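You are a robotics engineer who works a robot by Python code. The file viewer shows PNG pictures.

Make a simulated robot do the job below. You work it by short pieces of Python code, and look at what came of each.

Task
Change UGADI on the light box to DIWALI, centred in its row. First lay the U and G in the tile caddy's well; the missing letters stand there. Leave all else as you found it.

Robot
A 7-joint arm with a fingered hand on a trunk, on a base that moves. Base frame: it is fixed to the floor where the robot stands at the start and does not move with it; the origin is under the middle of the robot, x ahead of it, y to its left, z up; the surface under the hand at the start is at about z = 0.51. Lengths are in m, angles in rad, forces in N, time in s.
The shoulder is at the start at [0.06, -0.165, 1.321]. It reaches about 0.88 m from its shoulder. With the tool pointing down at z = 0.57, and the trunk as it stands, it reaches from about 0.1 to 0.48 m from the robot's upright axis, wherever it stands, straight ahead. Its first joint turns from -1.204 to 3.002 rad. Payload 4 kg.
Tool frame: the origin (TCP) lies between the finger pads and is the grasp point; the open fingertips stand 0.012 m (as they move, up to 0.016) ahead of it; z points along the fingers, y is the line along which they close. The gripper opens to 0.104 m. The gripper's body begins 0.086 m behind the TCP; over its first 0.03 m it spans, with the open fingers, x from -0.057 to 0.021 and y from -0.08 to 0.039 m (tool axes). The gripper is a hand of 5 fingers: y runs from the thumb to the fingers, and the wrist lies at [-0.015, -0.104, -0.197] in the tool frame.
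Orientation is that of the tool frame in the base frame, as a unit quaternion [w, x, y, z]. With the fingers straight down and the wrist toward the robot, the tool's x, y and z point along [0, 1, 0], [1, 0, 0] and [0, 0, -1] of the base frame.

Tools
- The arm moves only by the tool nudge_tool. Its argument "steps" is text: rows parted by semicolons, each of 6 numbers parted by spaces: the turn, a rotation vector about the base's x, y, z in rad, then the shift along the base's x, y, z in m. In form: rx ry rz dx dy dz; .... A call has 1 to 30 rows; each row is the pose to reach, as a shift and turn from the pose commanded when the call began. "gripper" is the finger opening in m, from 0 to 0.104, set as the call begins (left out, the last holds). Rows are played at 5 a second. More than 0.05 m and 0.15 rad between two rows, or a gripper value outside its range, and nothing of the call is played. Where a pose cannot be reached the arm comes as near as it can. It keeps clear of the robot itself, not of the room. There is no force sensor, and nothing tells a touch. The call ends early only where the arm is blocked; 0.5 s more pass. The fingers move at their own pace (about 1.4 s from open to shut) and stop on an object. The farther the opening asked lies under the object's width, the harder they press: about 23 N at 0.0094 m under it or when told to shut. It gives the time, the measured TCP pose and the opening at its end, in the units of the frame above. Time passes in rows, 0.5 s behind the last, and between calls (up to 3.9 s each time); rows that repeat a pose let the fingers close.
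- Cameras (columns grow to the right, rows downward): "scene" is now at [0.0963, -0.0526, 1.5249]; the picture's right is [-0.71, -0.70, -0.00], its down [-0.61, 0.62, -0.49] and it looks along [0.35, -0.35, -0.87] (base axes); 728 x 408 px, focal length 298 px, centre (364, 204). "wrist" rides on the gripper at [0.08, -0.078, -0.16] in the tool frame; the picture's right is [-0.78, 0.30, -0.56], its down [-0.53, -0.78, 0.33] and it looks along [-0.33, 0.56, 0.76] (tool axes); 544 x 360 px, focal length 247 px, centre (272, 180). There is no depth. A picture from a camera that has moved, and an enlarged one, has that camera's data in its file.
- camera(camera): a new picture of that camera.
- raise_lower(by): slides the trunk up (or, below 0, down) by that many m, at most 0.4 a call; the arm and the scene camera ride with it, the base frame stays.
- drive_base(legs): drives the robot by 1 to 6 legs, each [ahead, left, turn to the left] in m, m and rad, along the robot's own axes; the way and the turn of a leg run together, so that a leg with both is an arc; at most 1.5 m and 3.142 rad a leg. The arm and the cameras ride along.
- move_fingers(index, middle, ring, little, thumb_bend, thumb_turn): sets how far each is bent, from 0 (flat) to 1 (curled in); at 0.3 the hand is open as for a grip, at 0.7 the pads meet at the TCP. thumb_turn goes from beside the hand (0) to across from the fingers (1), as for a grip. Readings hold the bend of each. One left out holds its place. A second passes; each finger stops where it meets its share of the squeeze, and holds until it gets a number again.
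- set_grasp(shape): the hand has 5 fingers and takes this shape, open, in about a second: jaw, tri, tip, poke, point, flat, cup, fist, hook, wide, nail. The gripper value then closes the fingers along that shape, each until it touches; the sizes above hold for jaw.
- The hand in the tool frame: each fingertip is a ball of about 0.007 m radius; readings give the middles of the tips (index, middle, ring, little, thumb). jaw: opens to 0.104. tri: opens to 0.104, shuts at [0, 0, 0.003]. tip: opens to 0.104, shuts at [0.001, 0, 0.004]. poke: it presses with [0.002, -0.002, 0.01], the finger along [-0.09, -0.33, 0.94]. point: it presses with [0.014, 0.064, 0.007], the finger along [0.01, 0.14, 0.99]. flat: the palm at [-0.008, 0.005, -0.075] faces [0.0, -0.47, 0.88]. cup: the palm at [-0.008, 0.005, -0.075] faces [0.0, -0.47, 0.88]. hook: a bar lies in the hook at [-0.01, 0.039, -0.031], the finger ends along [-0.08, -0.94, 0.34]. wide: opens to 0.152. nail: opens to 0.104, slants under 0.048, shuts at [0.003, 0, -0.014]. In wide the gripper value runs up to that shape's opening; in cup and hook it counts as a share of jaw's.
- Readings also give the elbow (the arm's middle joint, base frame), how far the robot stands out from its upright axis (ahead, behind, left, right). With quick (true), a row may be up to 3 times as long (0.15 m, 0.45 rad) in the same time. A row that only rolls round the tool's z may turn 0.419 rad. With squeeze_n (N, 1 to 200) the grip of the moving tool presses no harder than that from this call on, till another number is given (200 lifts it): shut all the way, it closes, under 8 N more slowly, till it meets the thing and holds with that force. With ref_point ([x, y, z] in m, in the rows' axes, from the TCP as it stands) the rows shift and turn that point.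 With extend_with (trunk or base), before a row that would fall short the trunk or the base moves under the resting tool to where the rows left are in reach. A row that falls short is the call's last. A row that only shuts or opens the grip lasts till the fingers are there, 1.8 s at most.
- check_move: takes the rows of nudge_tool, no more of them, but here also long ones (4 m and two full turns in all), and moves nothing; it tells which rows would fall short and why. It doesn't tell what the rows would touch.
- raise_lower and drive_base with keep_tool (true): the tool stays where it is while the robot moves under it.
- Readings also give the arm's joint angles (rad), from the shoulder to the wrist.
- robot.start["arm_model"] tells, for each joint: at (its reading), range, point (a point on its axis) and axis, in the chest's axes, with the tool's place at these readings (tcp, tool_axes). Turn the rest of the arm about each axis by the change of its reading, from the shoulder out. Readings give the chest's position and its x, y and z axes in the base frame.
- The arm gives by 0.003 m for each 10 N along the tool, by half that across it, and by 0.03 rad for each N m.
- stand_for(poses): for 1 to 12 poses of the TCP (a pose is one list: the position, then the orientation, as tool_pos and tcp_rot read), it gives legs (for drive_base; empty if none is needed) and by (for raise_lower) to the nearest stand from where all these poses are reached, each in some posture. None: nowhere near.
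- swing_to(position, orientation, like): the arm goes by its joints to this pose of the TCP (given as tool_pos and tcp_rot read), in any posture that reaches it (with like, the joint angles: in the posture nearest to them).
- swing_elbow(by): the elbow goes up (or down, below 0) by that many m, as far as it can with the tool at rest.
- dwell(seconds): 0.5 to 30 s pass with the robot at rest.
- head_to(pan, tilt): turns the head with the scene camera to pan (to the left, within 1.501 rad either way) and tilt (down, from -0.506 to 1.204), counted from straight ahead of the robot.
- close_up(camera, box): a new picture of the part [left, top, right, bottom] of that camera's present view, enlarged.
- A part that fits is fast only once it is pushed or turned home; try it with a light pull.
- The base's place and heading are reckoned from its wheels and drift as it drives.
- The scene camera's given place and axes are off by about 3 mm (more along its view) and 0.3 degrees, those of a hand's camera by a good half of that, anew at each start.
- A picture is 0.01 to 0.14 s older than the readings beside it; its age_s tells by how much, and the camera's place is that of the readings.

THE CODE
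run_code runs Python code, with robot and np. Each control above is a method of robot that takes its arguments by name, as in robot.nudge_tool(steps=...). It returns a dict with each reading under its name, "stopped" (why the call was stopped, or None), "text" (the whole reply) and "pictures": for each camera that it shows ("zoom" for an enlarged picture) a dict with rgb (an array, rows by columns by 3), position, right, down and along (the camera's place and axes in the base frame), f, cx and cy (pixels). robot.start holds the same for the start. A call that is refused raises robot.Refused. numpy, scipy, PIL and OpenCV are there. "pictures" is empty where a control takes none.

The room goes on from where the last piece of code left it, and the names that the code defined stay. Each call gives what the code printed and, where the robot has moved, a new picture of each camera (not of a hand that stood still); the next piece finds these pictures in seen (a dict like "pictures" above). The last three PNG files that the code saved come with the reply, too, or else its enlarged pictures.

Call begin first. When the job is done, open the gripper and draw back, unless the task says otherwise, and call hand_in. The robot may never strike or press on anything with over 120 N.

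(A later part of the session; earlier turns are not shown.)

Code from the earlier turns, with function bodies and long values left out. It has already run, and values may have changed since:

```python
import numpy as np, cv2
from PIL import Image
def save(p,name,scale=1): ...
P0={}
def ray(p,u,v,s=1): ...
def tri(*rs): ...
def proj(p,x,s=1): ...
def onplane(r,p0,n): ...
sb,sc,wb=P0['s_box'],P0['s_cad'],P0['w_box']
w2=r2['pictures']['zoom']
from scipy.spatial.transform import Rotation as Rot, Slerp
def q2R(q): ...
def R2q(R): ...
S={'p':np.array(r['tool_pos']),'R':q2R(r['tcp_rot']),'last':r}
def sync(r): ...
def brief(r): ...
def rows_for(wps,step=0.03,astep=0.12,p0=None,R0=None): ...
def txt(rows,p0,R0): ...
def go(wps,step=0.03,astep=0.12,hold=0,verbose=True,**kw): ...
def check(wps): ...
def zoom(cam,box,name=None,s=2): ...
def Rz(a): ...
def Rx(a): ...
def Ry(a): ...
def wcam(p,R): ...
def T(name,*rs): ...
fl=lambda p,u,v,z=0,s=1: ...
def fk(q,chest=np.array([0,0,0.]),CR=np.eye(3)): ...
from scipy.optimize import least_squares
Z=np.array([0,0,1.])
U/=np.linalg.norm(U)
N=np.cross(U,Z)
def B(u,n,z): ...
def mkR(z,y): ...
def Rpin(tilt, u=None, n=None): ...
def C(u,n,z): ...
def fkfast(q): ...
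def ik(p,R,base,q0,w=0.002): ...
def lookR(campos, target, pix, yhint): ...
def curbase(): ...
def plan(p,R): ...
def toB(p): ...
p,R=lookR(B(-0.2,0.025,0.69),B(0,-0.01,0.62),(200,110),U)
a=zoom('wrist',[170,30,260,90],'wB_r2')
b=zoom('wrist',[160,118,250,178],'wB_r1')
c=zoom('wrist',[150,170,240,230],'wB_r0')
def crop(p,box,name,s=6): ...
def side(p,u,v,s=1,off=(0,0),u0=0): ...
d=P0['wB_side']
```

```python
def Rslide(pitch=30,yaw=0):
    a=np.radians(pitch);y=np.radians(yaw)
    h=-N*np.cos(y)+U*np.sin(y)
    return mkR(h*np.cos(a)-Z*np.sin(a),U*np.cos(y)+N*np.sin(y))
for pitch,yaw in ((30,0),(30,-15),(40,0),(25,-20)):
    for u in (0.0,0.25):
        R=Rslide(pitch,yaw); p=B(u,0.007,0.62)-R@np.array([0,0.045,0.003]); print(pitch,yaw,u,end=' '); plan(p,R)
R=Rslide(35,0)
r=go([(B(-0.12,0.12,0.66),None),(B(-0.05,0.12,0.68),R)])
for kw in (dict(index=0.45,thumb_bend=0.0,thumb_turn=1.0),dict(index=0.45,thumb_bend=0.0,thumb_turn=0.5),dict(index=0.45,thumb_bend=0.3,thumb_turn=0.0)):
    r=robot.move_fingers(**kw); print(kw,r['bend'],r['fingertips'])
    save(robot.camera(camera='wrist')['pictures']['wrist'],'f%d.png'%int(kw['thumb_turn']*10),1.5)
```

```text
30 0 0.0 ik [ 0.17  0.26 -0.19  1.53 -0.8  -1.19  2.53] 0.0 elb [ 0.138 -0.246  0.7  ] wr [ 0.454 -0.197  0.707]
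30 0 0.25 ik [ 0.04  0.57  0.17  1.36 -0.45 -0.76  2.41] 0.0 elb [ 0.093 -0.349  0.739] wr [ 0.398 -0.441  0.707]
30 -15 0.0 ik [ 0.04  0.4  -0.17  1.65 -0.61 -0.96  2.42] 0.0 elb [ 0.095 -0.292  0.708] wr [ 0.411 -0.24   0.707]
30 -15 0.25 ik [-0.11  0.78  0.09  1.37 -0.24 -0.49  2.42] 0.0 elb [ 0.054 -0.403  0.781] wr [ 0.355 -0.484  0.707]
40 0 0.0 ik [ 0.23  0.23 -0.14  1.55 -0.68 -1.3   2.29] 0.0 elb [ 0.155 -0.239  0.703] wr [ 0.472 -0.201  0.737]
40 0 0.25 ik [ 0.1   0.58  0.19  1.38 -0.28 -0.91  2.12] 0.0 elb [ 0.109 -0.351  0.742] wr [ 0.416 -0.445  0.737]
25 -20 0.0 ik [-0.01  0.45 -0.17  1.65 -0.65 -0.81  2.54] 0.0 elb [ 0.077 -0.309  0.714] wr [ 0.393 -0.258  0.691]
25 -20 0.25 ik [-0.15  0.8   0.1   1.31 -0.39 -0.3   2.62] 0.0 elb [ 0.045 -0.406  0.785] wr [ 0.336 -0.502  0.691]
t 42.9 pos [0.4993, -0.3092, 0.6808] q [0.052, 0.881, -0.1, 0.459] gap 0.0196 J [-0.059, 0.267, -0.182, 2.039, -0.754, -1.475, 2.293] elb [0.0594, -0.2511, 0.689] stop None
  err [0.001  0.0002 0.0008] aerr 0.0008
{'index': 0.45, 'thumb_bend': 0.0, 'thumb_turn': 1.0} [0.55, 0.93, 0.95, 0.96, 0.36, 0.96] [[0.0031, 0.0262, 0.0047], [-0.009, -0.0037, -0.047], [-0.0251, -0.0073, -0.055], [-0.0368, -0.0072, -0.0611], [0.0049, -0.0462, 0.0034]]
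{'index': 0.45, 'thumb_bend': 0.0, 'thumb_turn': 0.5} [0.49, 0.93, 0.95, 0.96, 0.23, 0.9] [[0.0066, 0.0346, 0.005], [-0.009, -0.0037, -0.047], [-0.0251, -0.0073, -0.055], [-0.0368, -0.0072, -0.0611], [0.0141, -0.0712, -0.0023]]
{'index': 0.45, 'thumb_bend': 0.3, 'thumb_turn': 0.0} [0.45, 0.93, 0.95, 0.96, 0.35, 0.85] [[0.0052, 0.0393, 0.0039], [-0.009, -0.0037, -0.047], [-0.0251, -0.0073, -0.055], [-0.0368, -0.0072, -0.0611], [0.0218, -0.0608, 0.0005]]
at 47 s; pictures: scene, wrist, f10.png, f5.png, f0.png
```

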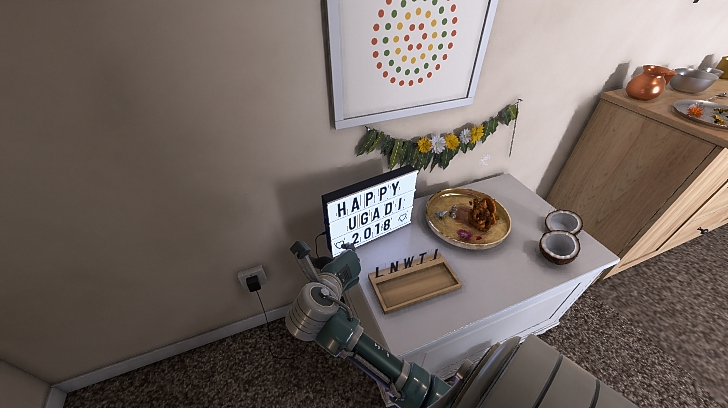

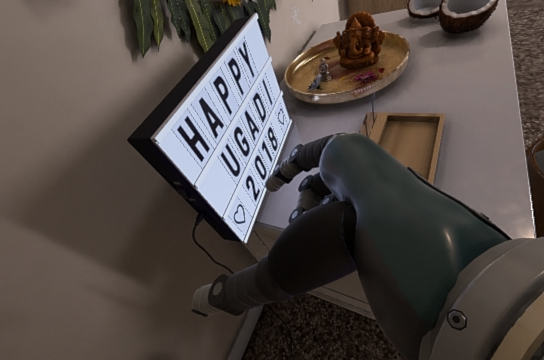

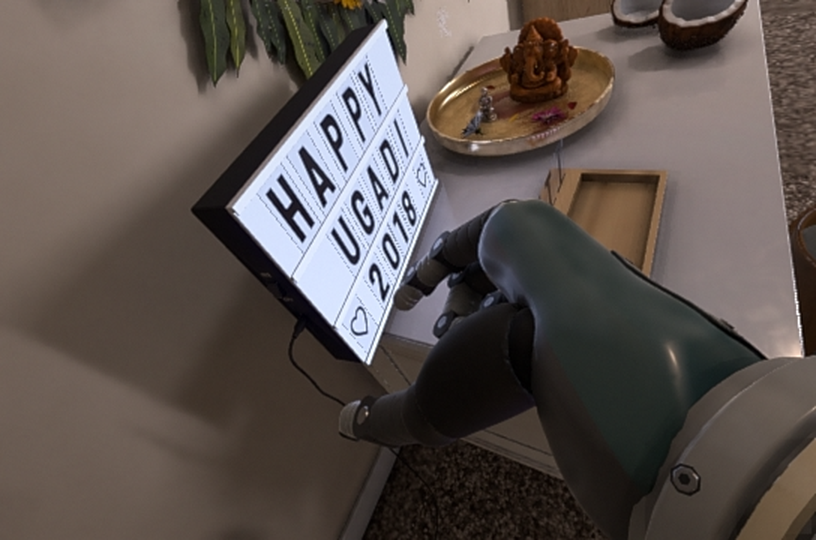

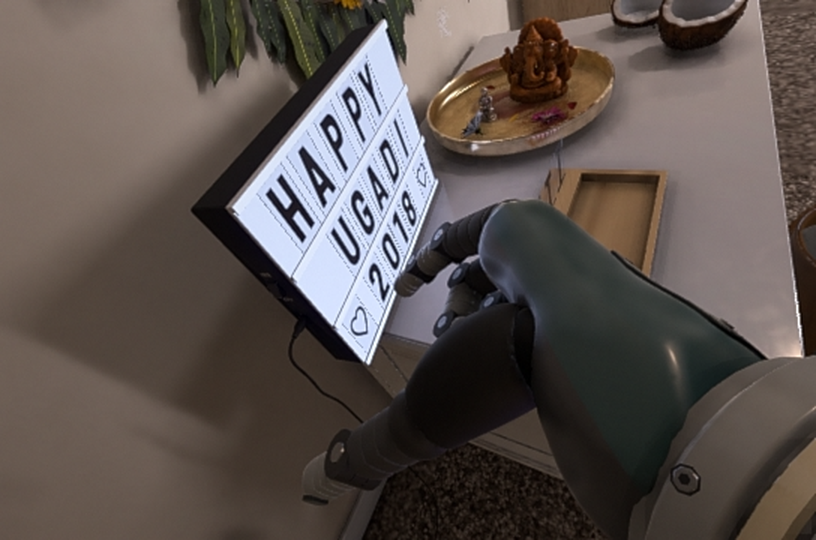

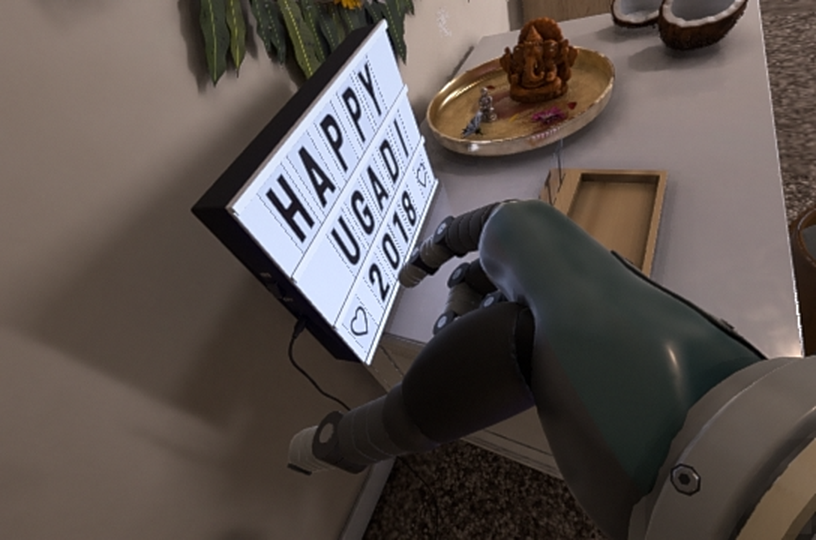

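```python
r=go([(B(-0.05,0.14,0.69),None)],squeeze_n=20,verbose=False)
r=robot.set_grasp(shape='point'); r=robot.dwell(seconds=1); print(r['bend'],r['fingertips'])
zoom('wrist',[170,100,410,340],'g0',1.5)
r=robot.move_fingers(index=0.25,thumb_bend=1.0,thumb_turn=1.0); r=robot.dwell(seconds=1); print(r['bend'],r['fingertips'])
zoom('wrist',[170,100,410,340],'g1',1.5)
r=robot.move_fingers(index=0.25,thumb_bend=0.0,thumb_turn=0.0); r=robot.dwell(seconds=2); print(r['bend'],r['fingertips'])
zoom('wrist',[170,100,410,340],'g2',1.5);
```

```text
[0.29, 1.0, 1.0, 1.0, 0.98, 0.87] [[0.0144, 0.0619, -0.0003], [-0.0109, -0.0061, -0.0572], [-0.0253, -0.0101, -0.063], [-0.0364, -0.0095, -0.0669], [0.0176, 0.0306, -0.0269]]
[0.25, 1.0, 1.0, 1.0, 1.0, 0.92] [[0.0061, 0.0656, 0.0001], [-0.0109, -0.0061, -0.0572], [-0.0253, -0.0101, -0.063], [-0.0364, -0.0095, -0.0669], [0.012, 0.0344, -0.0333]]
[0.25, 1.0, 1.0, 1.0, 0.04, 0.33] [[0.0059, 0.0642, 0.0], [-0.0109, -0.0061, -0.0572], [-0.0253, -0.0101, -0.063], [-0.0364, -0.0095, -0.0669], [0.0896, -0.0652, -0.0489]]
at 55 s; pictures: scene, wrist, g0.png, g1.png, g2.png
```

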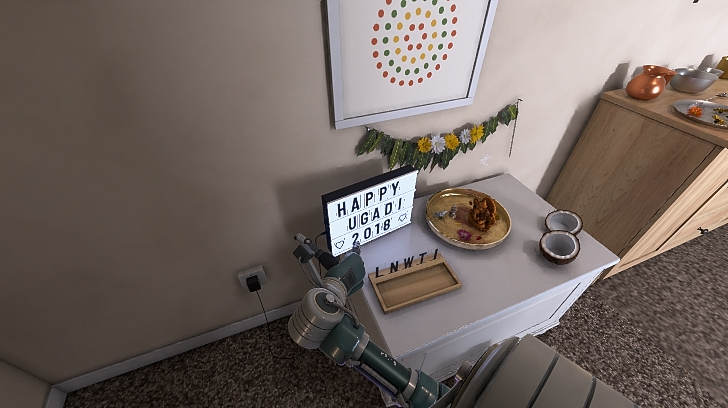

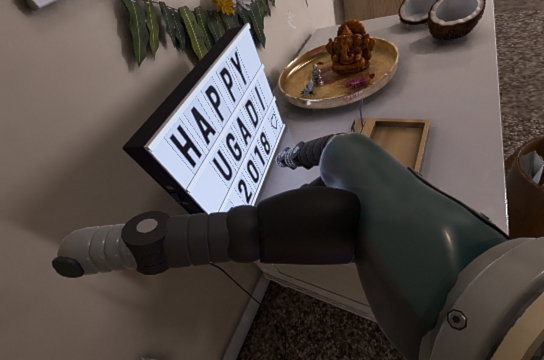

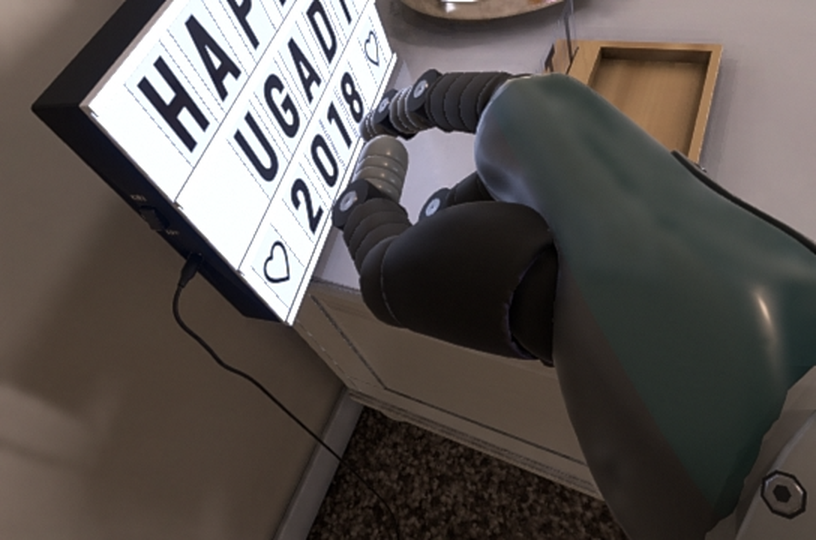

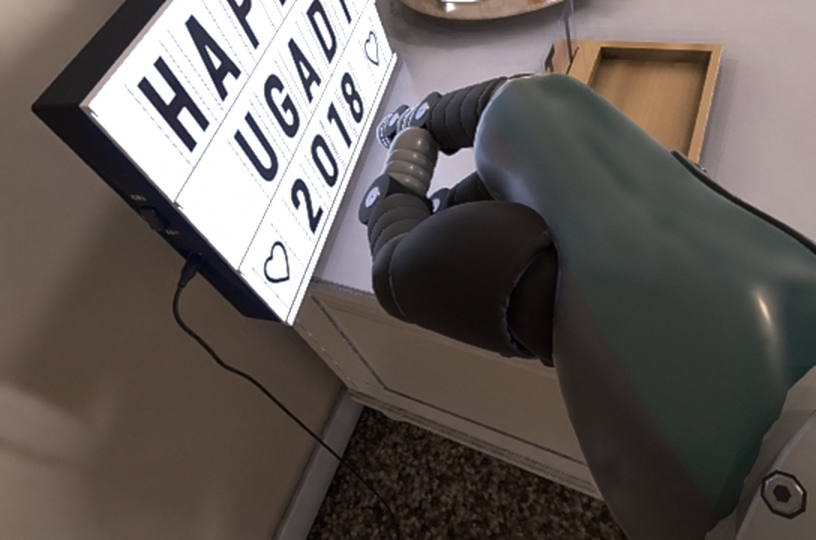

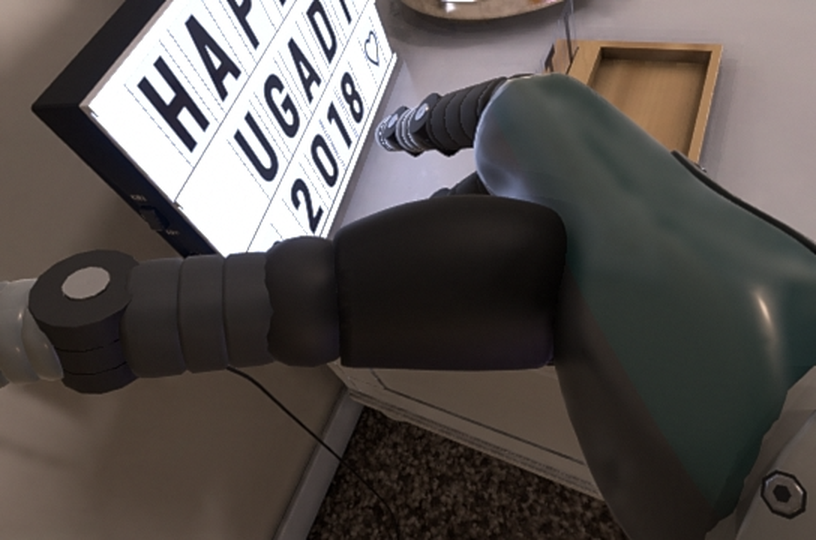

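```python
r=robot.set_grasp(shape='point')
def ortho(p,F,ur,zr,n=0.0,res=0.0002):
    us=np.arange(ur[0],ur[1],res);zs=np.arange(zr[1],zr[0],-res)
    o=F(0,n,0);eu=F(1,n,0)-o;ez=F(0,n,1)-o
    X=o+us[None,:,None]*eu+zs[:,None,None]*ez-np.array(p['position'])
    z=X@np.array(p['along'])
    mx=p['cx']+p['f']*(X@np.array(p['right']))/z-0.5;my=p['cy']+p['f']*(X@np.array(p['down']))/z-0.5
    return cv2.remap(np.asarray(p['rgb']).astype(np.uint8),mx.astype(np.float32),my.astype(np.float32),cv2.INTER_CUBIC)
def zoom_at(cam,pts,name=None,margin=6,s=2,minw=0):
    p=robot.camera(camera=cam)['pictures'][cam]
    px=np.array([proj(p,x) for x in pts]);lo=px.min(0)-margin;hi=px.max(0)+margin
    H,W=p['rgb'].shape[:2]
    lo=np.maximum(lo,0);hi=np.minimum(hi,[W,H])
    z=zoom(cam,[lo[0],lo[1],hi[0],hi[1]],name,s); z['tool']=(np.array(S['last']['tool_pos']),q2R(S['last']['tcp_rot'])); z['cam']=cam
    return z
def settle(t=0.5):
    r=robot.dwell(seconds=t);S['last']=r;return r
face=[B(u,0,z) for u in (0,0.3) for z in (0.51,0.73)]
CAL=[]
for pos,R in [(B(-0.03,0.12,0.65),Rslide(25,0)),(B(0.10,0.13,0.68),Rslide(25,10)),(B(0.2,0.13,0.68),Rslide(30,15)),(B(0.12,0.12,0.66),Rpin(10))]:
    plan(pos,R)
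    r=go([(pos,R)],verbose=False); settle()
    CAL.append(zoom_at('wrist',face))
ims=[ortho(p,B,(-0.02,0.32),(0.5,0.74),-0.001,0.0005) for p in CAL]
Image.fromarray(np.vstack([np.hstack(ims[:2]),np.hstack(ims[2:])])).save('o.png')
```

```text
ik [-0.16  0.31 -0.17  1.92 -0.88 -1.25  2.61] 0.0 elb [ 0.026 -0.262  0.698] wr [ 0.337 -0.186  0.72 ]
ik [-0.24  0.41  0.09  1.97 -0.71 -1.26  2.57] 0.0 elb [ 0.007 -0.302  0.717] wr [ 0.325 -0.285  0.75 ]
ik [-0.25  0.53  0.27  1.88 -0.49 -1.24  2.48] 0.0 elb [ 0.007 -0.34   0.735] wr [ 0.324 -0.375  0.765]
ik [-0.22  1.39 -0.14  1.82  0.71 -0.83  0.76] 0.0001 elb [ 0.065 -0.499  0.957] wr [ 0.363 -0.433  0.857]
at 66 s; pictures: scene, wrist, o.png
```

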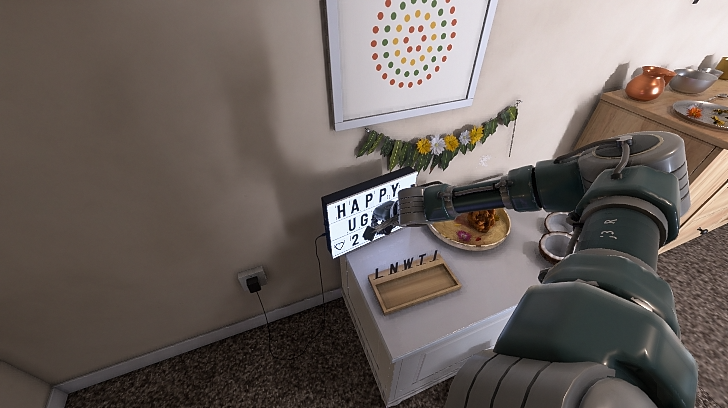

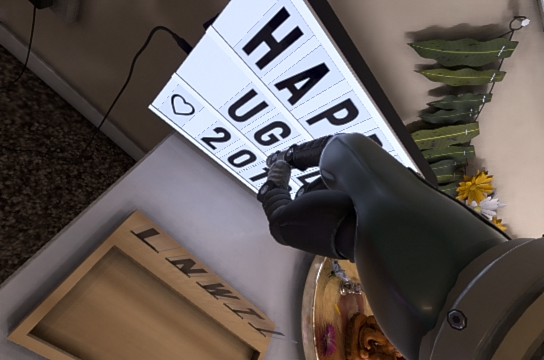

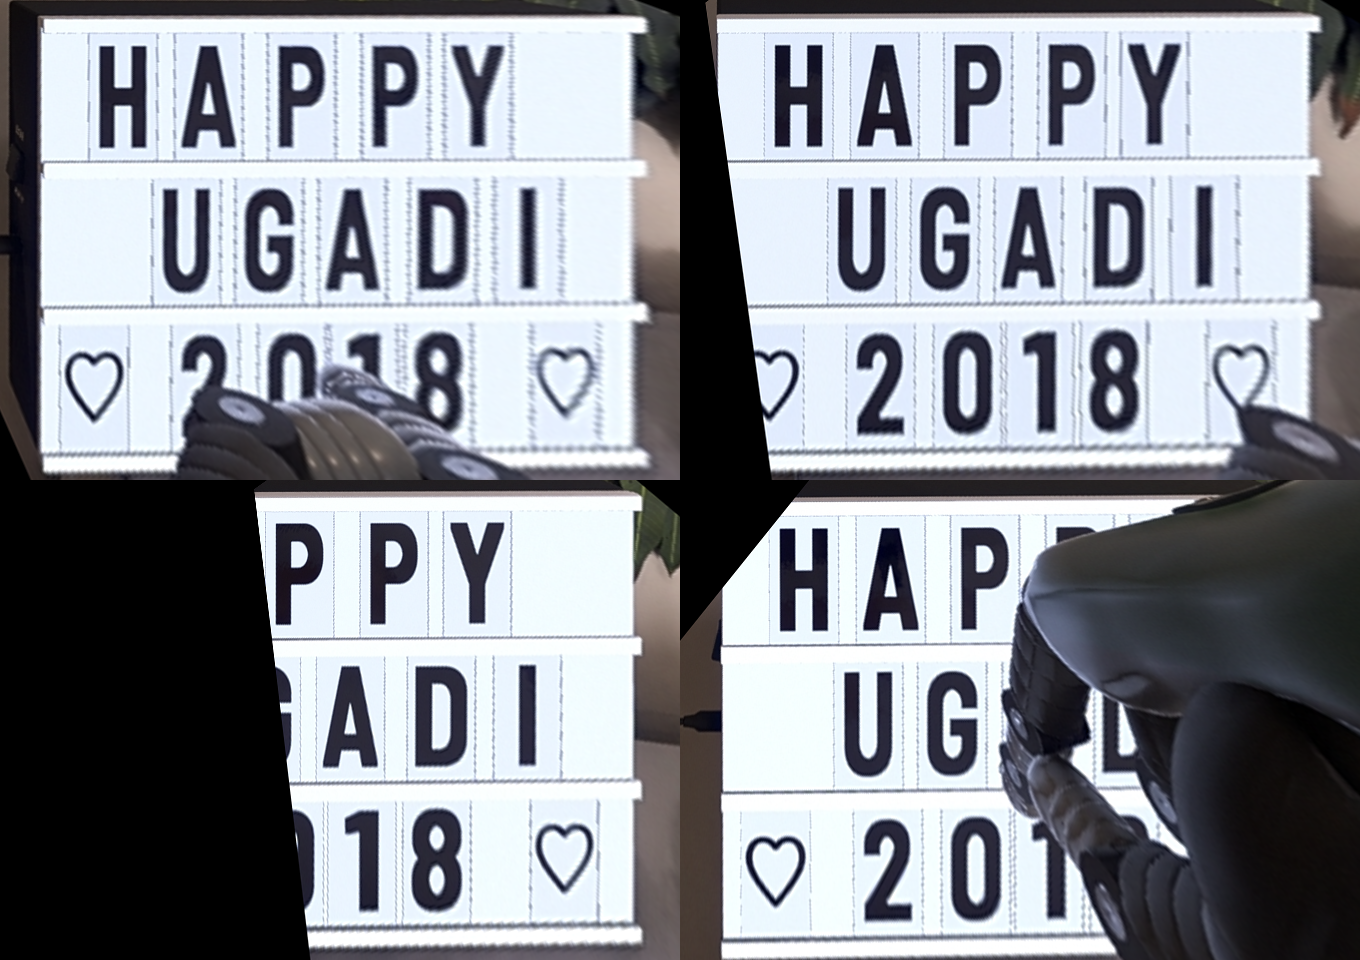

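```python
def blobs(p,F=None,ur=(-0.03,0.33),zr=(0.5,0.74),n=-0.001,res=0.0002):
    F=F or B
    im=ortho(p,F,ur,zr,n,res); g=im.astype(float).mean(2)
    valid=cv2.erode((g>2).astype(np.uint8),np.ones((9,9)))
    m=(g<140).astype(np.uint8); m=cv2.morphologyEx(m,cv2.MORPH_OPEN,np.ones((7,7)))
    k,lab,st,cen=cv2.connectedComponentsWithStats(m)
    out=[]
    for i in range(1,k):
        x,y,w,h,a=st[i]
        if 0.047<h*res<0.056 and 0.005<w*res<0.034:
            out.append(dict(u=ur[0]+cen[i][0]*res,z=zr[1]-cen[i][1]*res,w=w*res,h=h*res,area=a*res*res*1e6,uc=ur[0]+(x+w/2-0.5)*res,zc=zr[1]-(y+h/2-0.5)*res))
    return sorted(out,key=lambda d:(-round((d['z']-0.548)/0.072),d['u']))
WV=CAL+[P0['wA_box'],wb,w2]
SV=[P0['s_box'],P0['sA_box'],P0['sB_box']]
for p in WV+SV:
    print([(round(d['u']*1000,1),round(d['z']*1000,1),round(d['area'])) for d in blobs(p)])
```

```text
[(np.float64(41.2), np.float64(691.9), 810), (np.float64(84.1), np.float64(689.2), 758), (np.float64(128.4), np.float64(696.9), 660), (np.float64(175.3), np.float64(697.2), 641), (np.float64(218.7), np.float64(697.2), 551), (np.float64(72.8), np.float64(618.9), 739), (np.float64(114.1), np.float64(619.7), 821), (np.float64(156.0), np.float64(617.9), 708), (np.float64(200.6), np.float64(620.8), 831), (np.float64(243.9), np.float64(621.0), 339)]
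[(np.float64(39.0), np.float64(692.3), 850), (np.float64(82.1), np.float64(689.8), 788), (np.float64(126.4), np.float64(697.5), 692), (np.float64(173.4), np.float64(697.8), 672), (np.float64(216.9), np.float64(698.0), 581), (np.float64(70.6), np.float64(619.9), 784), (np.float64(111.8), np.float64(620.6), 855), (np.float64(154.0), np.float64(618.8), 743), (np.float64(198.5), np.float64(621.7), 870), (np.float64(241.9), np.float64(622.2), 366), (np.float64(80.0), np.float64(547.7), 711), (np.float64(123.5), np.float64(548.9), 859), (np.float64(162.1), np.float64(551.7), 505), (np.float64(196.8), np.float64(549.7), 911)]
[(np.float64(127.2), np.float64(698.0), 727), (np.float64(174.5), np.float64(698.3), 711), (np.float64(218.4), np.float64(698.6), 624), (np.float64(155.0), np.float64(619.3), 789), (np.float64(199.8), np.float64(622.2), 932), (np.float64(243.5), np.float64(622.7), 400), (np.float64(163.2), np.float64(552.1), 536), (np.float64(198.1), np.float64(550.2), 960)]
[(np.float64(41.7), np.float64(690.3), 864), (np.float64(85.1), np.float64(688.0), 805), (np.float64(129.9), np.float64(695.8), 711), (np.float64(73.9), np.float64(617.4), 800), (np.float64(115.6), np.float64(618.2), 880), (np.float64(83.8), np.float64(544.6), 722), (np.float64(127.7), np.float64(545.8), 879)]
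[(np.float64(40.6), np.float64(690.2), 831), (np.float64(83.6), np.float64(687.8), 783), (np.float64(127.9), np.float64(695.7), 690), (np.float64(175.0), np.float64(696.1), 678), (np.float64(218.7), np.float64(696.5), 586), (np.float64(72.4), np.float64(617.3), 771), (np.float64(113.8), np.float64(618.2), 855), (np.float64(155.9), np.float64(616.4), 751), (np.float64(200.6), np.float64(619.4), 887), (np.float64(244.2), np.float64(620.0), 377), (np.float64(82.1), np.float64(545.0), 714), (np.float64(125.6), np.float64(546.1), 865), (np.float64(164.3), np.float64(549.0), 512), (np.float64(199.2), np.float64(546.9), 932)]
[(np.float64(84.5), np.float64(688.5), 824), (np.float64(73.1), np.float64(618.5), 832), (np.float64(114.6), np.float64(619.2), 920), (np.float64(82.8), np.float64(546.1), 771)]
[(np.float64(41.3), np.float64(690.9), 822), (np.float64(84.5), np.float64(688.6), 778), (np.float64(129.2), np.float64(696.4), 692), (np.float64(176.7), np.float64(696.8), 688), (np.float64(73.1), np.float64(618.3), 766), (np.float64(114.6), np.float64(619.2), 857), (np.float64(157.2), np.float64(617.5), 763), (np.float64(82.8), np.float64(546.3), 709), (np.float64(126.7), np.float64(547.4), 869), (np.float64(165.7), np.float64(550.2), 522)]
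[(np.float64(43.3), np.float64(702.4), 823), (np.float64(85.6), np.float64(700.3), 777), (np.float64(129.4), np.float64(708.1), 696), (np.float64(176.0), np.float64(708.5), 694), (np.float64(219.4), np.float64(709.1), 621), (np.float64(74.4), np.float64(632.1), 780), (np.float64(115.0), np.float64(632.9), 863), (np.float64(156.7), np.float64(631.4), 769), (np.float64(201.0), np.float64(634.2), 924), (np.float64(244.2), np.float64(634.9), 413), (np.float64(83.7), np.float64(562.1), 718), (np.float64(126.5), np.float64(563.2), 880), (np.float64(164.8), np.float64(565.7), 535), (np.float64(199.1), np.float64(564.1), 965)]
[(np.float64(42.5), np.float64(703.1), 811), (np.float64(84.8), np.float64(701.0), 762), (np.float64(128.6), np.float64(708.7), 688), (np.float64(175.2), np.float64(709.1), 680), (np.float64(218.5), np.float64(709.7), 607), (np.float64(73.5), np.float64(632.6), 762), (np.float64(114.2), np.float64(633.5), 843), (np.float64(155.8), np.float64(632.0), 752), (np.float64(200.1), np.float64(634.9), 903), (np.float64(243.2), np.float64(635.6), 405), (np.float64(82.8), np.float64(562.9), 703), (np.float64(125.5), np.float64(564.0), 872), (np.float64(163.8), np.float64(566.6), 523), (np.float64(198.2), np.float64(564.8), 945)]
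[(np.float64(42.0), np.float64(699.1), 836), (np.float64(84.4), np.float64(696.8), 785), (np.float64(128.2), np.float64(704.4), 708), (np.float64(174.9), np.float64(704.8), 699), (np.float64(218.4), np.float64(705.3), 624), (np.float64(73.1), np.float64(628.5), 788), (np.float64(113.8), np.float64(629.1), 873), (np.float64(155.5), np.float64(627.4), 775), (np.float64(199.8), np.float64(630.2), 933), (np.float64(243.0), np.float64(630.8), 415), (np.float64(82.3), np.float64(558.1), 730), (np.float64(125.2), np.float64(559.1), 894), (np.float64(163.4), np.float64(561.8), 537), (np.float64(197.8), np.float64(559.8), 969)]
at 66 s; pictures: none, as the robot has not moved
```

```python
names=['H','A0','P1','P2','Y','U','G','A','D','I','2','0','1','8']
init=np.array([(40.6,690.2),(83.6,687.8),(127.9,695.7),(175,696.1),(218.7,696.5),(72.4,617.3),(113.8,618.2),(155.9,616.4),(200.6,619.4),(244.2,620),(82.1,545),(125.6,546.1),(164.3,549),(199.2,546.9)])/1000
def camM(p):
    M=np.array([p['right'],p['down'],p['along']]).T; u_,_,v_=np.linalg.svd(M); return u_@v_
def adj(p,d):
    M=camM(p);q=dict(p);q['position']=np.array(p['position'])+M@d[:3];M2=M@Rot.from_rotvec(d[3:6]).as_matrix()
    q['right'],q['down'],q['along']=M2.T; return q
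OBS=[]
for vi,p in enumerate(WV+SV):
    for d in blobs(p):
        k=np.argmin(np.linalg.norm(init-[d['u'],d['z']],axis=1))
        OBS.append((vi,k,proj(p,B(d['u'],-0.001,d['z']))))
VV=WV+SV;nw=len(WV)
def res(x,full=False):
    dw,ds=x[:6],x[6:12];pl=x[12:15];pts=x[15:43].reshape(14,2);dv=x[43:].reshape(-1,6)
    cams=[adj(p,(dw if i<nw else ds)+dv[i]) for i,p in enumerate(VV)]
    X=[B(u,pl[0]+pl[1]*u+pl[2]*(z-0.62),z) for u,z in pts]
    e=[]
    for vi,k,px in OBS:
        c=cams[vi]; e+=list((proj(c,X[k])-px)/c['f']*np.linalg.norm(X[k]-c['position'])/0.0002)
    if full: return np.array(e)*0.2
    return np.r_[e,dw[:3]/0.002,dw[3:]/0.004,ds[:3]/0.004,ds[3:]/0.006,(dv[:,:3]/0.0004).ravel(),(dv[:,3:]/0.0015).ravel(),pl[2]/0.003]
x0=np.r_[np.zeros(12),-0.001,0,0,init.ravel(),np.zeros(6*len(VV))]
s=least_squares(res,x0,x_scale=0.001);x=s.x
print('dw',x[:6]*1000,'ds',x[6:12]*1000,'plane',x[12:15]*1000)
print((x[15:43].reshape(14,2)*1000).round(1));print((x[43:].reshape(-1,6)*1000).round(2));print('rms mm',res(x,True).std())
cov=np.linalg.inv(s.jac.T@s.jac);print(np.sqrt(np.diag(cov))[:17]*1000)
```

```text
dw [ 0.7807 -0.2343  2.0728  2.0214 -0.8995  0.1349] ds [ 0.9508  0.5704 -4.3379 -6.6846 -0.2963 -4.5682] plane [ 0.3251 -9.9059 -0.4741]
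[[ 41.6 691.6]
 [ 84.5 689. ]
 [129.  696.5]
 [176.4 696.6]
 [220.5 696.6]
 [ 73.2 619.3]
 [114.5 619.8]
 [156.9 617.7]
 [202.  620.2]
 [246.  620.4]
 [ 82.8 547.5]
 [126.4 548.2]
 [165.3 550.5]
 [200.3 548.2]]
[[-0.2   0.26 -0.11 -0.02 -0.5   0.05]
 [ 0.13 -0.24  0.2   1.04  0.7   0.33]
 [-0.01  0.17  0.14 -0.5   0.05 -0.38]
 [ 0.03 -0.33 -0.39  1.12 -0.72  0.05]
 [ 0.29 -0.11  0.24  0.4   1.13  1.15]
 [-0.09  0.12  0.02 -0.89 -0.42 -0.42]
 [-0.11  0.12 -0.01 -0.87 -0.35 -0.75]
 [ 0.01  0.05 -0.03 -0.34  0.08 -0.17]
 [-0.01  0.02 -0.01 -0.28  0.09 -0.2 ]
 [ 0.01 -0.07 -0.01  0.2  -0.19  0.08]]
rms mm 0.04094528652359988
[0.3614 0.3825 1.0959 0.9445 0.9514 1.8613 1.2304 1.1274 1.6902 1.4111
 1.4189 2.045  0.7016 2.191  1.5945 0.6725 0.8914]
at 66 s; pictures: none, as the robot has not moved
```

```python
DW,DS=x[:6].copy(),x[6:12].copy(); XB=x.copy()
def cal(p): return adj(p,DS if np.array(p['position'])[2]>1.1 and abs(p['position'][0]-S['last']['chest position'][0])<0.2 else DW)
dv=x[43:].reshape(-1,6)
VC=[adj(p,(DW if i<nw else DS)+dv[i]) for i,p in enumerate(VV)]
O=B(0,x[12],0); U=U+x[13]*N; U/=np.linalg.norm(U); N=np.cross(U,Z)
print(O,U,N)
a_,b_=cal(P0['wB_r2']),cal(P0['wB_r1'])
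for nm,pt in dict(webTL=(452,338),webTR=(648,388),webBL=(428,552),webBR=(622,608),lipTop=(705,200),lipBot=(638,803),lipFront=(722,500)).items(): print('r2',nm,side(a_,*pt,8,(210,130),0.0008))
for nm,pt in dict(webTL=(268,418),webTR=(432,455),webBL=(248,570),webBR=(413,605),lipTop=(480,320),lipBot=(428,733),lipFront=(495,530)).items(): print('r1',nm,side(b_,*pt,8,(220,120),0.0008))
from PIL import ImageDraw
def orthogrid(p,ur,zr,n=0.0,res=0.0002,F=None,tick=0.01,gain=None):
    im=ortho(p,F or B,ur,zr,n,res)
    if gain: im=np.clip((im.astype(float)-gain[0])*255/(gain[1]-gain[0]),0,255).astype(np.uint8)
    im=Image.fromarray(im);d=ImageDraw.Draw(im)
    for u in np.arange(np.ceil(ur[0]/tick)*tick,ur[1],tick):
        X=(u-ur[0])/res;d.line([X,0,X,10],fill='red');d.line([X,im.height-10,X,im.height],fill='red');d.text((X+2,10),'%d'%round(u*1000),fill='red')
    for z in np.arange(np.ceil(zr[0]/tick)*tick,zr[1],tick):
        Y=(zr[1]-z)/res;d.line([0,Y,10,Y],fill='red');d.line([im.width-10,Y,im.width,Y],fill='red');d.text((12,Y-5),'%d'%round(z*1000),fill='red')
    return im
def stack(ims,name,horiz=False):
    W=sum(i.width for i in ims) if horiz else max(i.width for i in ims);H=max(i.height for i in ims) if horiz else sum(i.height for i in ims)
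    o=Image.new('RGB',(W,H));k=0
    for i in ims:
        o.paste(i,(k,0) if horiz else (0,k));k+=i.width if horiz else i.height
    o.save(name+'.png')
stack([orthogrid(VC[3],(-0.01,0.15),(0.575,0.665),0,0.0002),orthogrid(VC[2],(0.15,0.31),(0.575,0.665),0,0.0002)],'o1',True)
stack([orthogrid(VC[i],(-0.01,0.31),(0.575,0.665),0,0.00025) for i in (1,4,9)],'o2')
```

```text
[ 0.6037 -0.385   0.    ] [-0.2148 -0.9767  0.    ] [-0.9767  0.2148  0.    ]
r2 webTL [  0.8     -1.6771 657.7923]
r2 webTR [  0.8      1.2576 657.8898]
r2 webBL [  0.8     -1.5932 654.7703]
r2 webBR [  0.8      1.3511 654.7697]
r2 lipTop [  0.8      1.6785 660.6494]
r2 lipBot [  0.8      2.0101 652.1137]
r2 lipFront [  0.8      2.5733 656.6555]
r1 webTL [  0.8     -1.6163 585.9849]
r1 webTR [  0.8      1.3315 585.9911]
r1 webBL [  0.8     -1.5959 582.8515]
r1 webBR [  0.8      1.3864 582.8951]
r1 lipTop [  0.8      1.8181 588.8783]
r1 lipBot [  0.8      1.9857 580.3597]
r1 lipFront [  0.8      2.628  584.7782]
at 66 s; pictures: o1.png, o2.png
```

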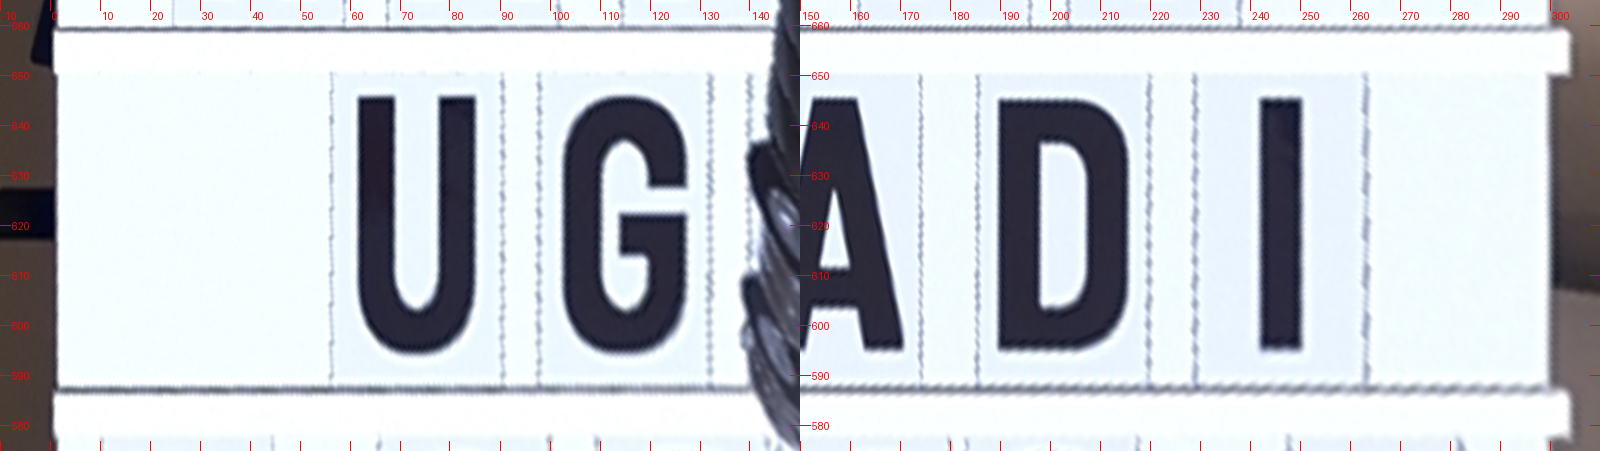

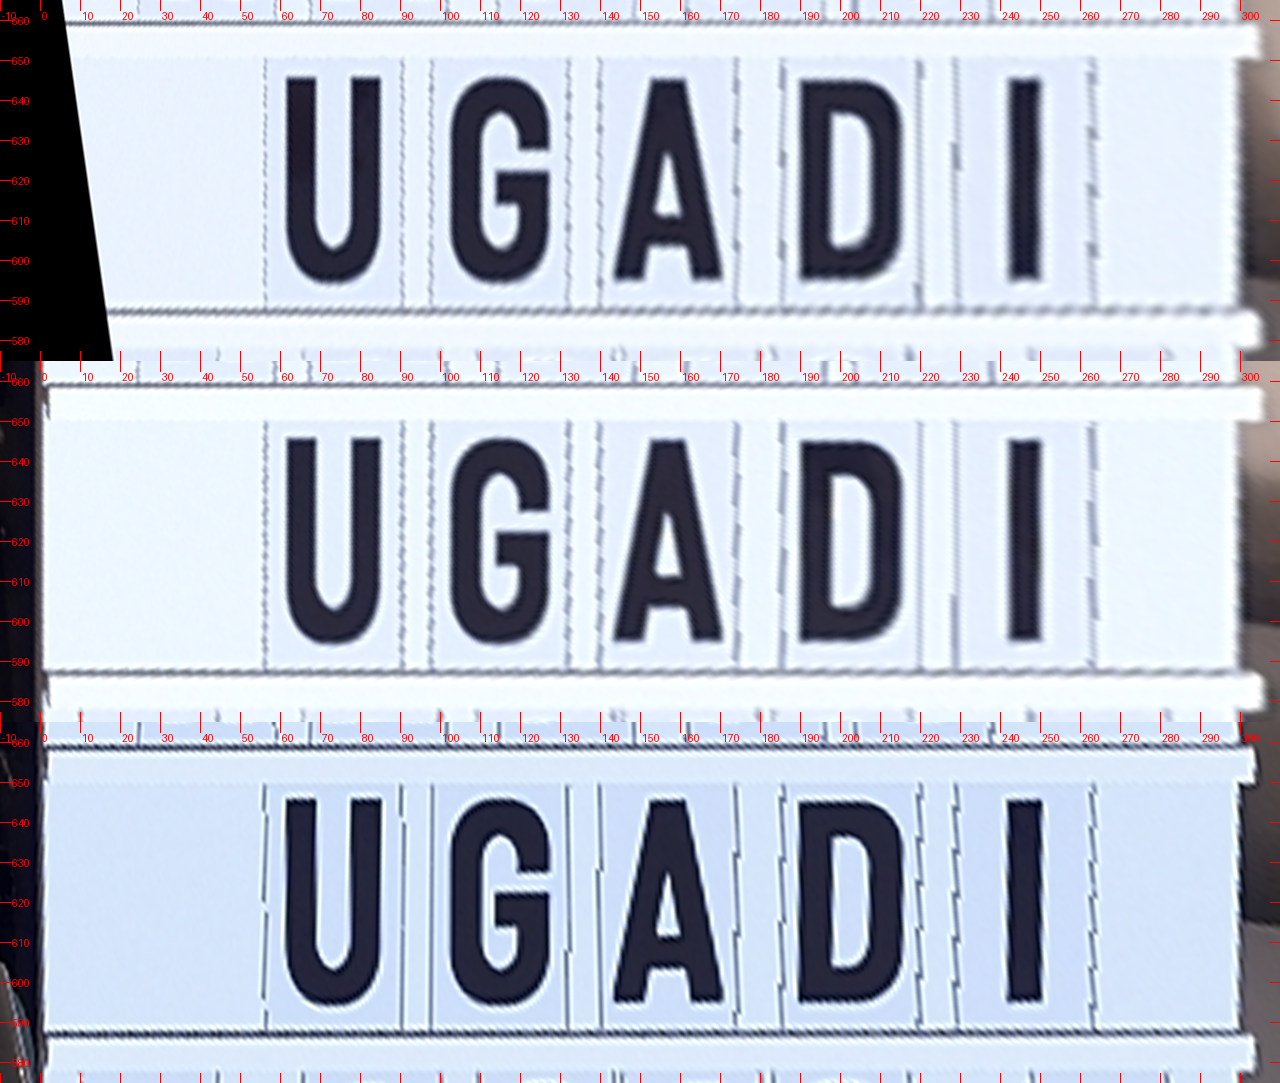

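```python
RS=Rslide(28,0)
def tipoff(): return np.array(S['last']['fingertips'][0])
def tipB(i=0):
    r=S['last'];return toB(np.array(r['tool_pos'])+q2R(r['tcp_rot'])@np.array(r['fingertips'][i]))*1000
TO=tipoff();print(TO)
def tipto(u,n,z,R=None): 
    R=RS if R is None else R
    return (B(u,n,z)-R@TO,R)
plan(*tipto(0.08,0.05,0.62))
r=go([tipto(0.10,0.10,0.68),tipto(0.08,0.05,0.62)])
r=go([tipto(0.08,0.013,0.615)],step=0.01); settle()
print(tipB(),S['last']['fingertips'])
z1=zoom_at('wrist',[B(0.03,0,0.585),B(0.13,0,0.66),B(0.13,0,0.585),B(0.03,0,0.66)],'w1')
z2=zoom_at('scene',face,'s1')
```

```text
[0.0128 0.0593 0.003 ]
ik [-0.04  0.32 -0.06  1.65 -0.8  -1.05  2.59] 0.0001 elb [ 0.068 -0.271  0.705] wr [ 0.387 -0.252  0.689]
SHORT 0.0961700491795453 0.8268594504886562 t: 68.4
tool_pos: [0.4756, -0.4319, 0.6676]
tcp_rot: [0.06, 0.922, 0.246, 0.291]
finger_gap: 0.0
shape: point
bend: [0.29, 1.0, 1.0, 1.0, 0.98, 0.87]
fingertips: [[0.0128, 0.0593, 0.003], [-0.0109, -0.0061, -0.0572], [-0.0253, -0.0101, -0.063], [-0.0364, -0.0095, -0.0669], [0.0174, 0.0322, -0.0269]]
joint angles: [-1.105, 1.895, 0.175, 2.032, -0.101, -1.114, 3.011]
elbow: [0.17, -0.4896, 1.0497]
out of reach, approached as far as the arm can: row 10 (row 10: joint 1, 7 at its end (1 is at the shoulder); short by 0.005 m and 0.105 rad)
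joints allow a turn about the tool's z of: [0.0, -1.396]
trunk travel left (down, up): [-0.522, 0.388]
robot x, y, heading: [0.0019, -0.0, -0.003]
stands out: [0.522, 0.24, 0.24, 0.567]
chest position: [0.0022, -0.0045, 1.0216]
chest axes: [[1.0, 0.0, -0.0017], [0.0, 1.0, 0.0038], [0.0017, -0.0038, 1.0]]
head pan, tilt: [-0.75, 0.721]
SHORT 0.1220739701638293 0.8076756495927748 t: 68.8
tool_pos: [0.4772, -0.4315, 0.6665]
tcp_rot: [0.06, 0.924, 0.237, 0.295]
finger_gap: 0.0
shape: point
bend: [0.29, 1.0, 1.0, 1.0, 0.98, 0.87]
fingertips: [[0.0128, 0.0593, 0.003], [-0.0109, -0.0061, -0.0572], [-0.0253, -0.0101, -0.063], [-0.0364, -0.0095, -0.0669], [0.0174, 0.0322, -0.0269]]
joint angles: [-1.162, 1.89, 0.237, 2.019, -0.089, -1.126, 3.009]
elbow: [0.1706, -0.4846, 1.0483]
out of reach, approached as far as the arm can: row 1 (row 1: joint 1, 7 at its end (1 is at the shoulder); short by 0.007 m and 0.035 rad)
joints allow a turn about the tool's z of: [0.0, -3.84]
trunk travel left (down, up): [-0.516, 0.394]
robot x, y, heading: [0.0019, -0.0, -0.003]
stands out: [0.523, 0.24, 0.24, 0.567]
chest position: [0.0017, -0.0036, 1.0241]
chest axes: [[1.0, 0.0, -0.0016], [0.0, 1.0, 0.0039], [0.0016, -0.0039, 1.0]]
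head pan, tilt: [-0.75, 0.721]
[110.9753  69.0019 685.1108] [[0.0128, 0.0593, 0.003], [-0.0109, -0.0061, -0.0572], [-0.0253, -0.0101, -0.063], [-0.0364, -0.0095, -0.0669], [0.0174, 0.0322, -0.0269]]
at 69 s; pictures: scene, wrist, w1.png, s1.png
```

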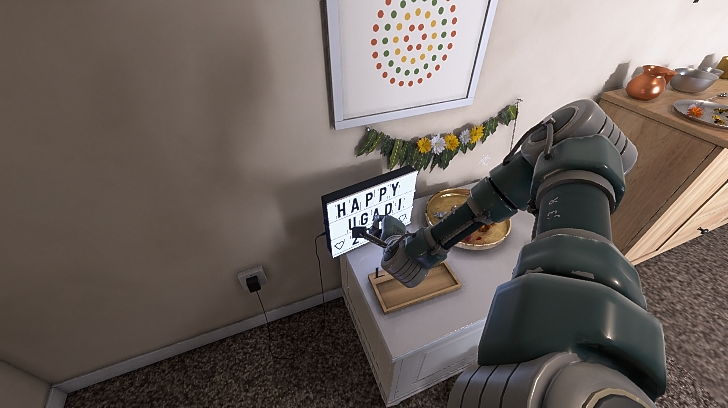

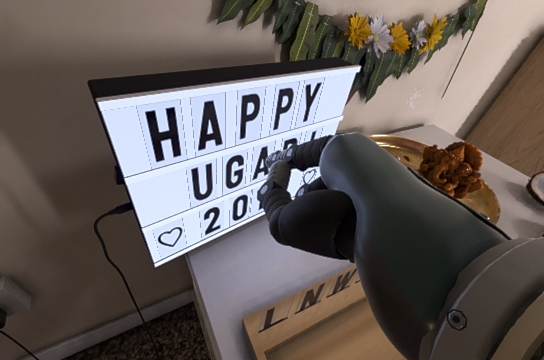

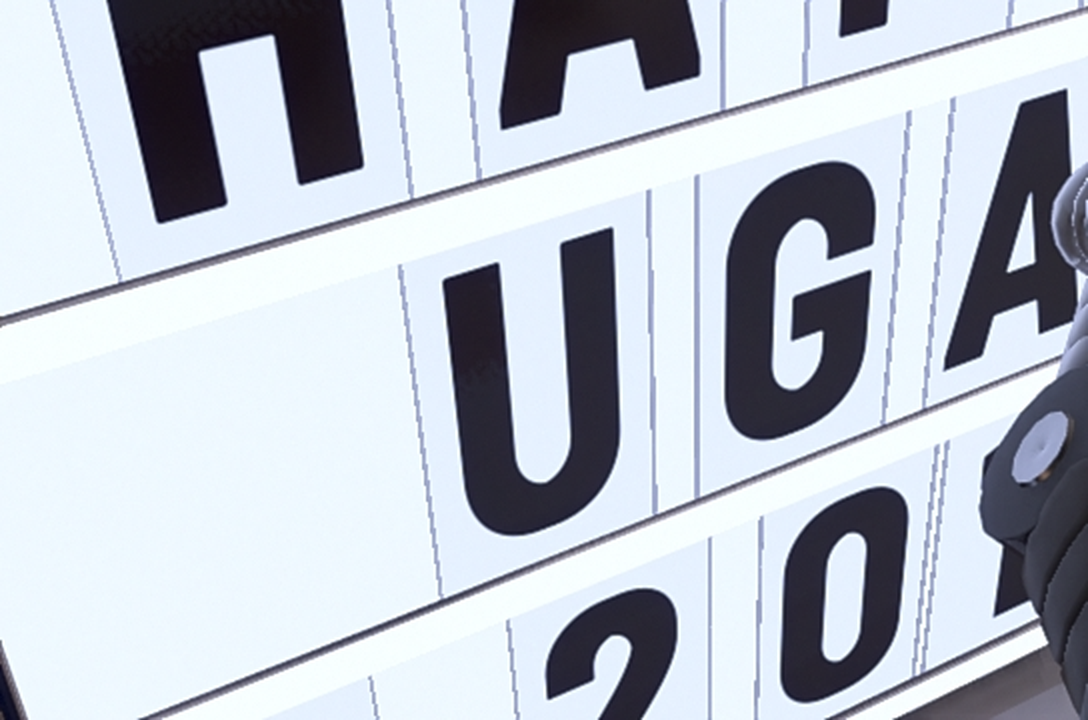

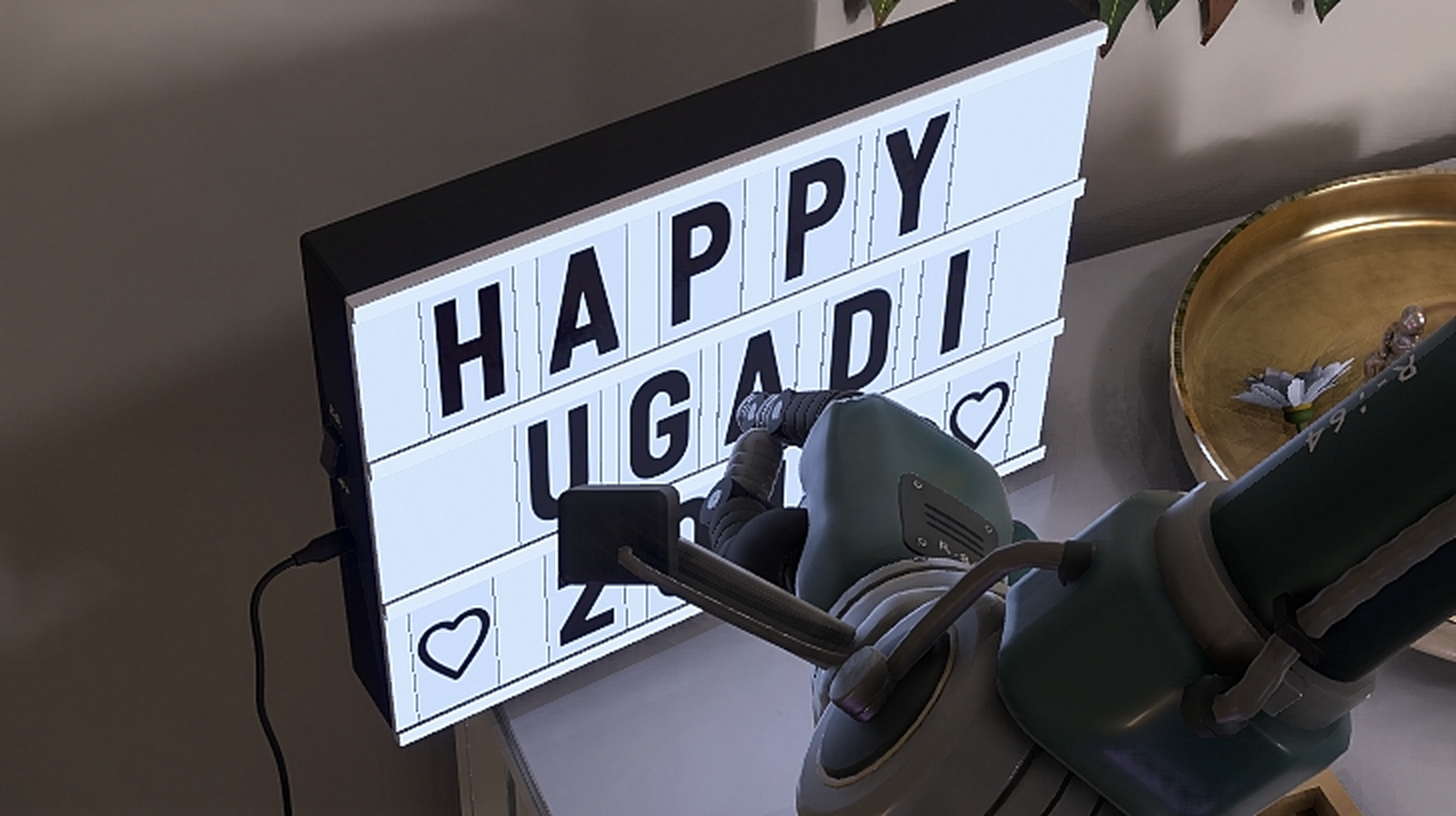

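```python
class Short(Exception): pass
def go(wps,step=0.03,astep=0.12,hold=0,verbose=True,chk=True,**kw):
    rows=rows_for(wps,step,astep); rows+= [rows[-1]]*hold
    while rows:
        ch=rows[:30];rows=rows[30:]
        t=txt(ch,S['p'],S['R'])
        if chk:
            c=robot.check_move(steps=t)
            if not c['text'].startswith('every row is in reach'): raise Short(c['text'])
        r=robot.nudge_tool(steps=t,**kw); kw.pop('gripper',None)
        S['last']=r
        err=np.linalg.norm(np.array(r['tool_pos'])-ch[-1][0]); aerr=Rot.from_matrix(q2R(r['tcp_rot'])@ch[-1][1].T).magnitude()
        if r['stopped'] or err>0.012 or aerr>0.08 or 'out of reach' in r['text']:
            sync(r); raise Short('%.4f %.3f '%(err,aerr)+r['text'])
        S['p'],S['R']=ch[-1]
    if verbose: brief(r); print('  errB',(toB(r['tool_pos'])-toB(S['p']))*1000,'aerr',round(aerr,4))
    return r
r=robot.swing_elbow(by=-0.3); brief(r); sync(r)
```

```text
t 69.8 pos [0.4776, -0.4324, 0.6662] q [0.059, 0.924, 0.237, 0.295] gap 0.0 J [-1.166, 1.892, 0.239, 2.018, -0.091, -1.126, 3.012] elb [0.1706, -0.4846, 1.0483] stop None
at 70 s; pictures: scene, wrist
```

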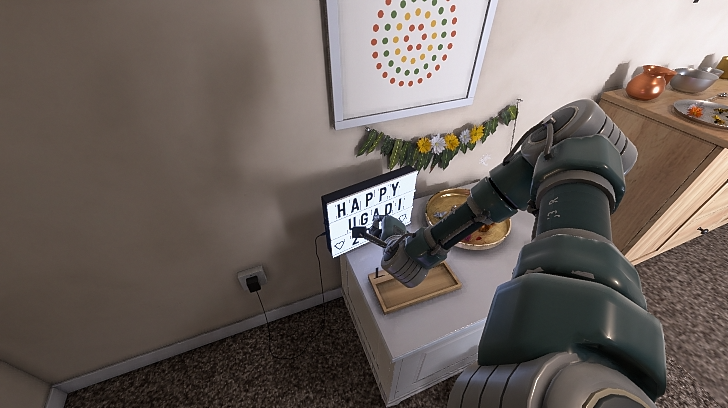

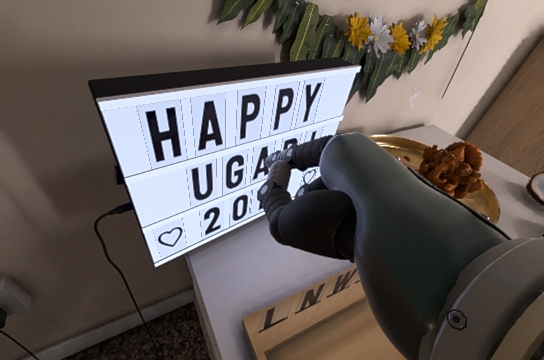

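```python
print(r['text'][-400:])
r=go([(B(0.10,0.14,0.70),Rpin(10))])
r=robot.swing_elbow(by=-0.3); brief(r); sync(r); print(r['text'][-500:])
```

```text
39, 2.018, -0.091, -1.126, 3.012]
elbow: [0.1706, -0.4846, 1.0483]
out of reach, approached as far as the arm can: row 1
trunk travel left (down, up): [-0.516, 0.394]
robot x, y, heading: [0.0019, -0.0, -0.003]
stands out: [0.524, 0.24, 0.24, 0.566]
chest position: [0.0016, -0.0035, 1.0239]
chest axes: [[1.0, 0.0, -0.0015], [0.0, 1.0, 0.0038], [0.0015, -0.0038, 1.0]]
head pan, tilt: [-0.75, 0.721]
t 72.3 pos [0.4464, -0.4519, 0.7014] q [0.055, 0.777, 0.624, -0.065] gap 0.0 J [-0.634, 2.304, -0.351, 1.988, 0.143, -0.421, 2.203] elb [0.2067, -0.4247, 1.1879] stop None
  errB [-0.8992 -0.7555  1.4   ] aerr 0.006
t 75.3 pos [0.4461, -0.4519, 0.7017] q [0.055, 0.777, 0.624, -0.065] gap 0.0 J [0.468, 1.646, -0.878, 1.998, 0.763, -0.815, 0.958] elb [0.0658, -0.5041, 1.0262] stop None
1, -0.063], [-0.0364, -0.0095, -0.0669], [0.0174, 0.0322, -0.0269]]
joint angles: [0.468, 1.646, -0.878, 1.998, 0.763, -0.815, 0.958]
elbow: [0.0658, -0.5041, 1.0262]
out of reach, approached as far as the arm can: row 1
trunk travel left (down, up): [-0.516, 0.394]
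robot x, y, heading: [0.0019, -0.0, -0.003]
stands out: [0.515, 0.24, 0.24, 0.573]
chest position: [0.0008, -0.0045, 1.0121]
chest axes: [[1.0, 0.0, -0.0012], [0.0, 1.0, 0.0041], [0.0012, -0.0041, 1.0]]
head pan, tilt: [-0.75, 0.721]
at 75 s; pictures: scene, wrist
```

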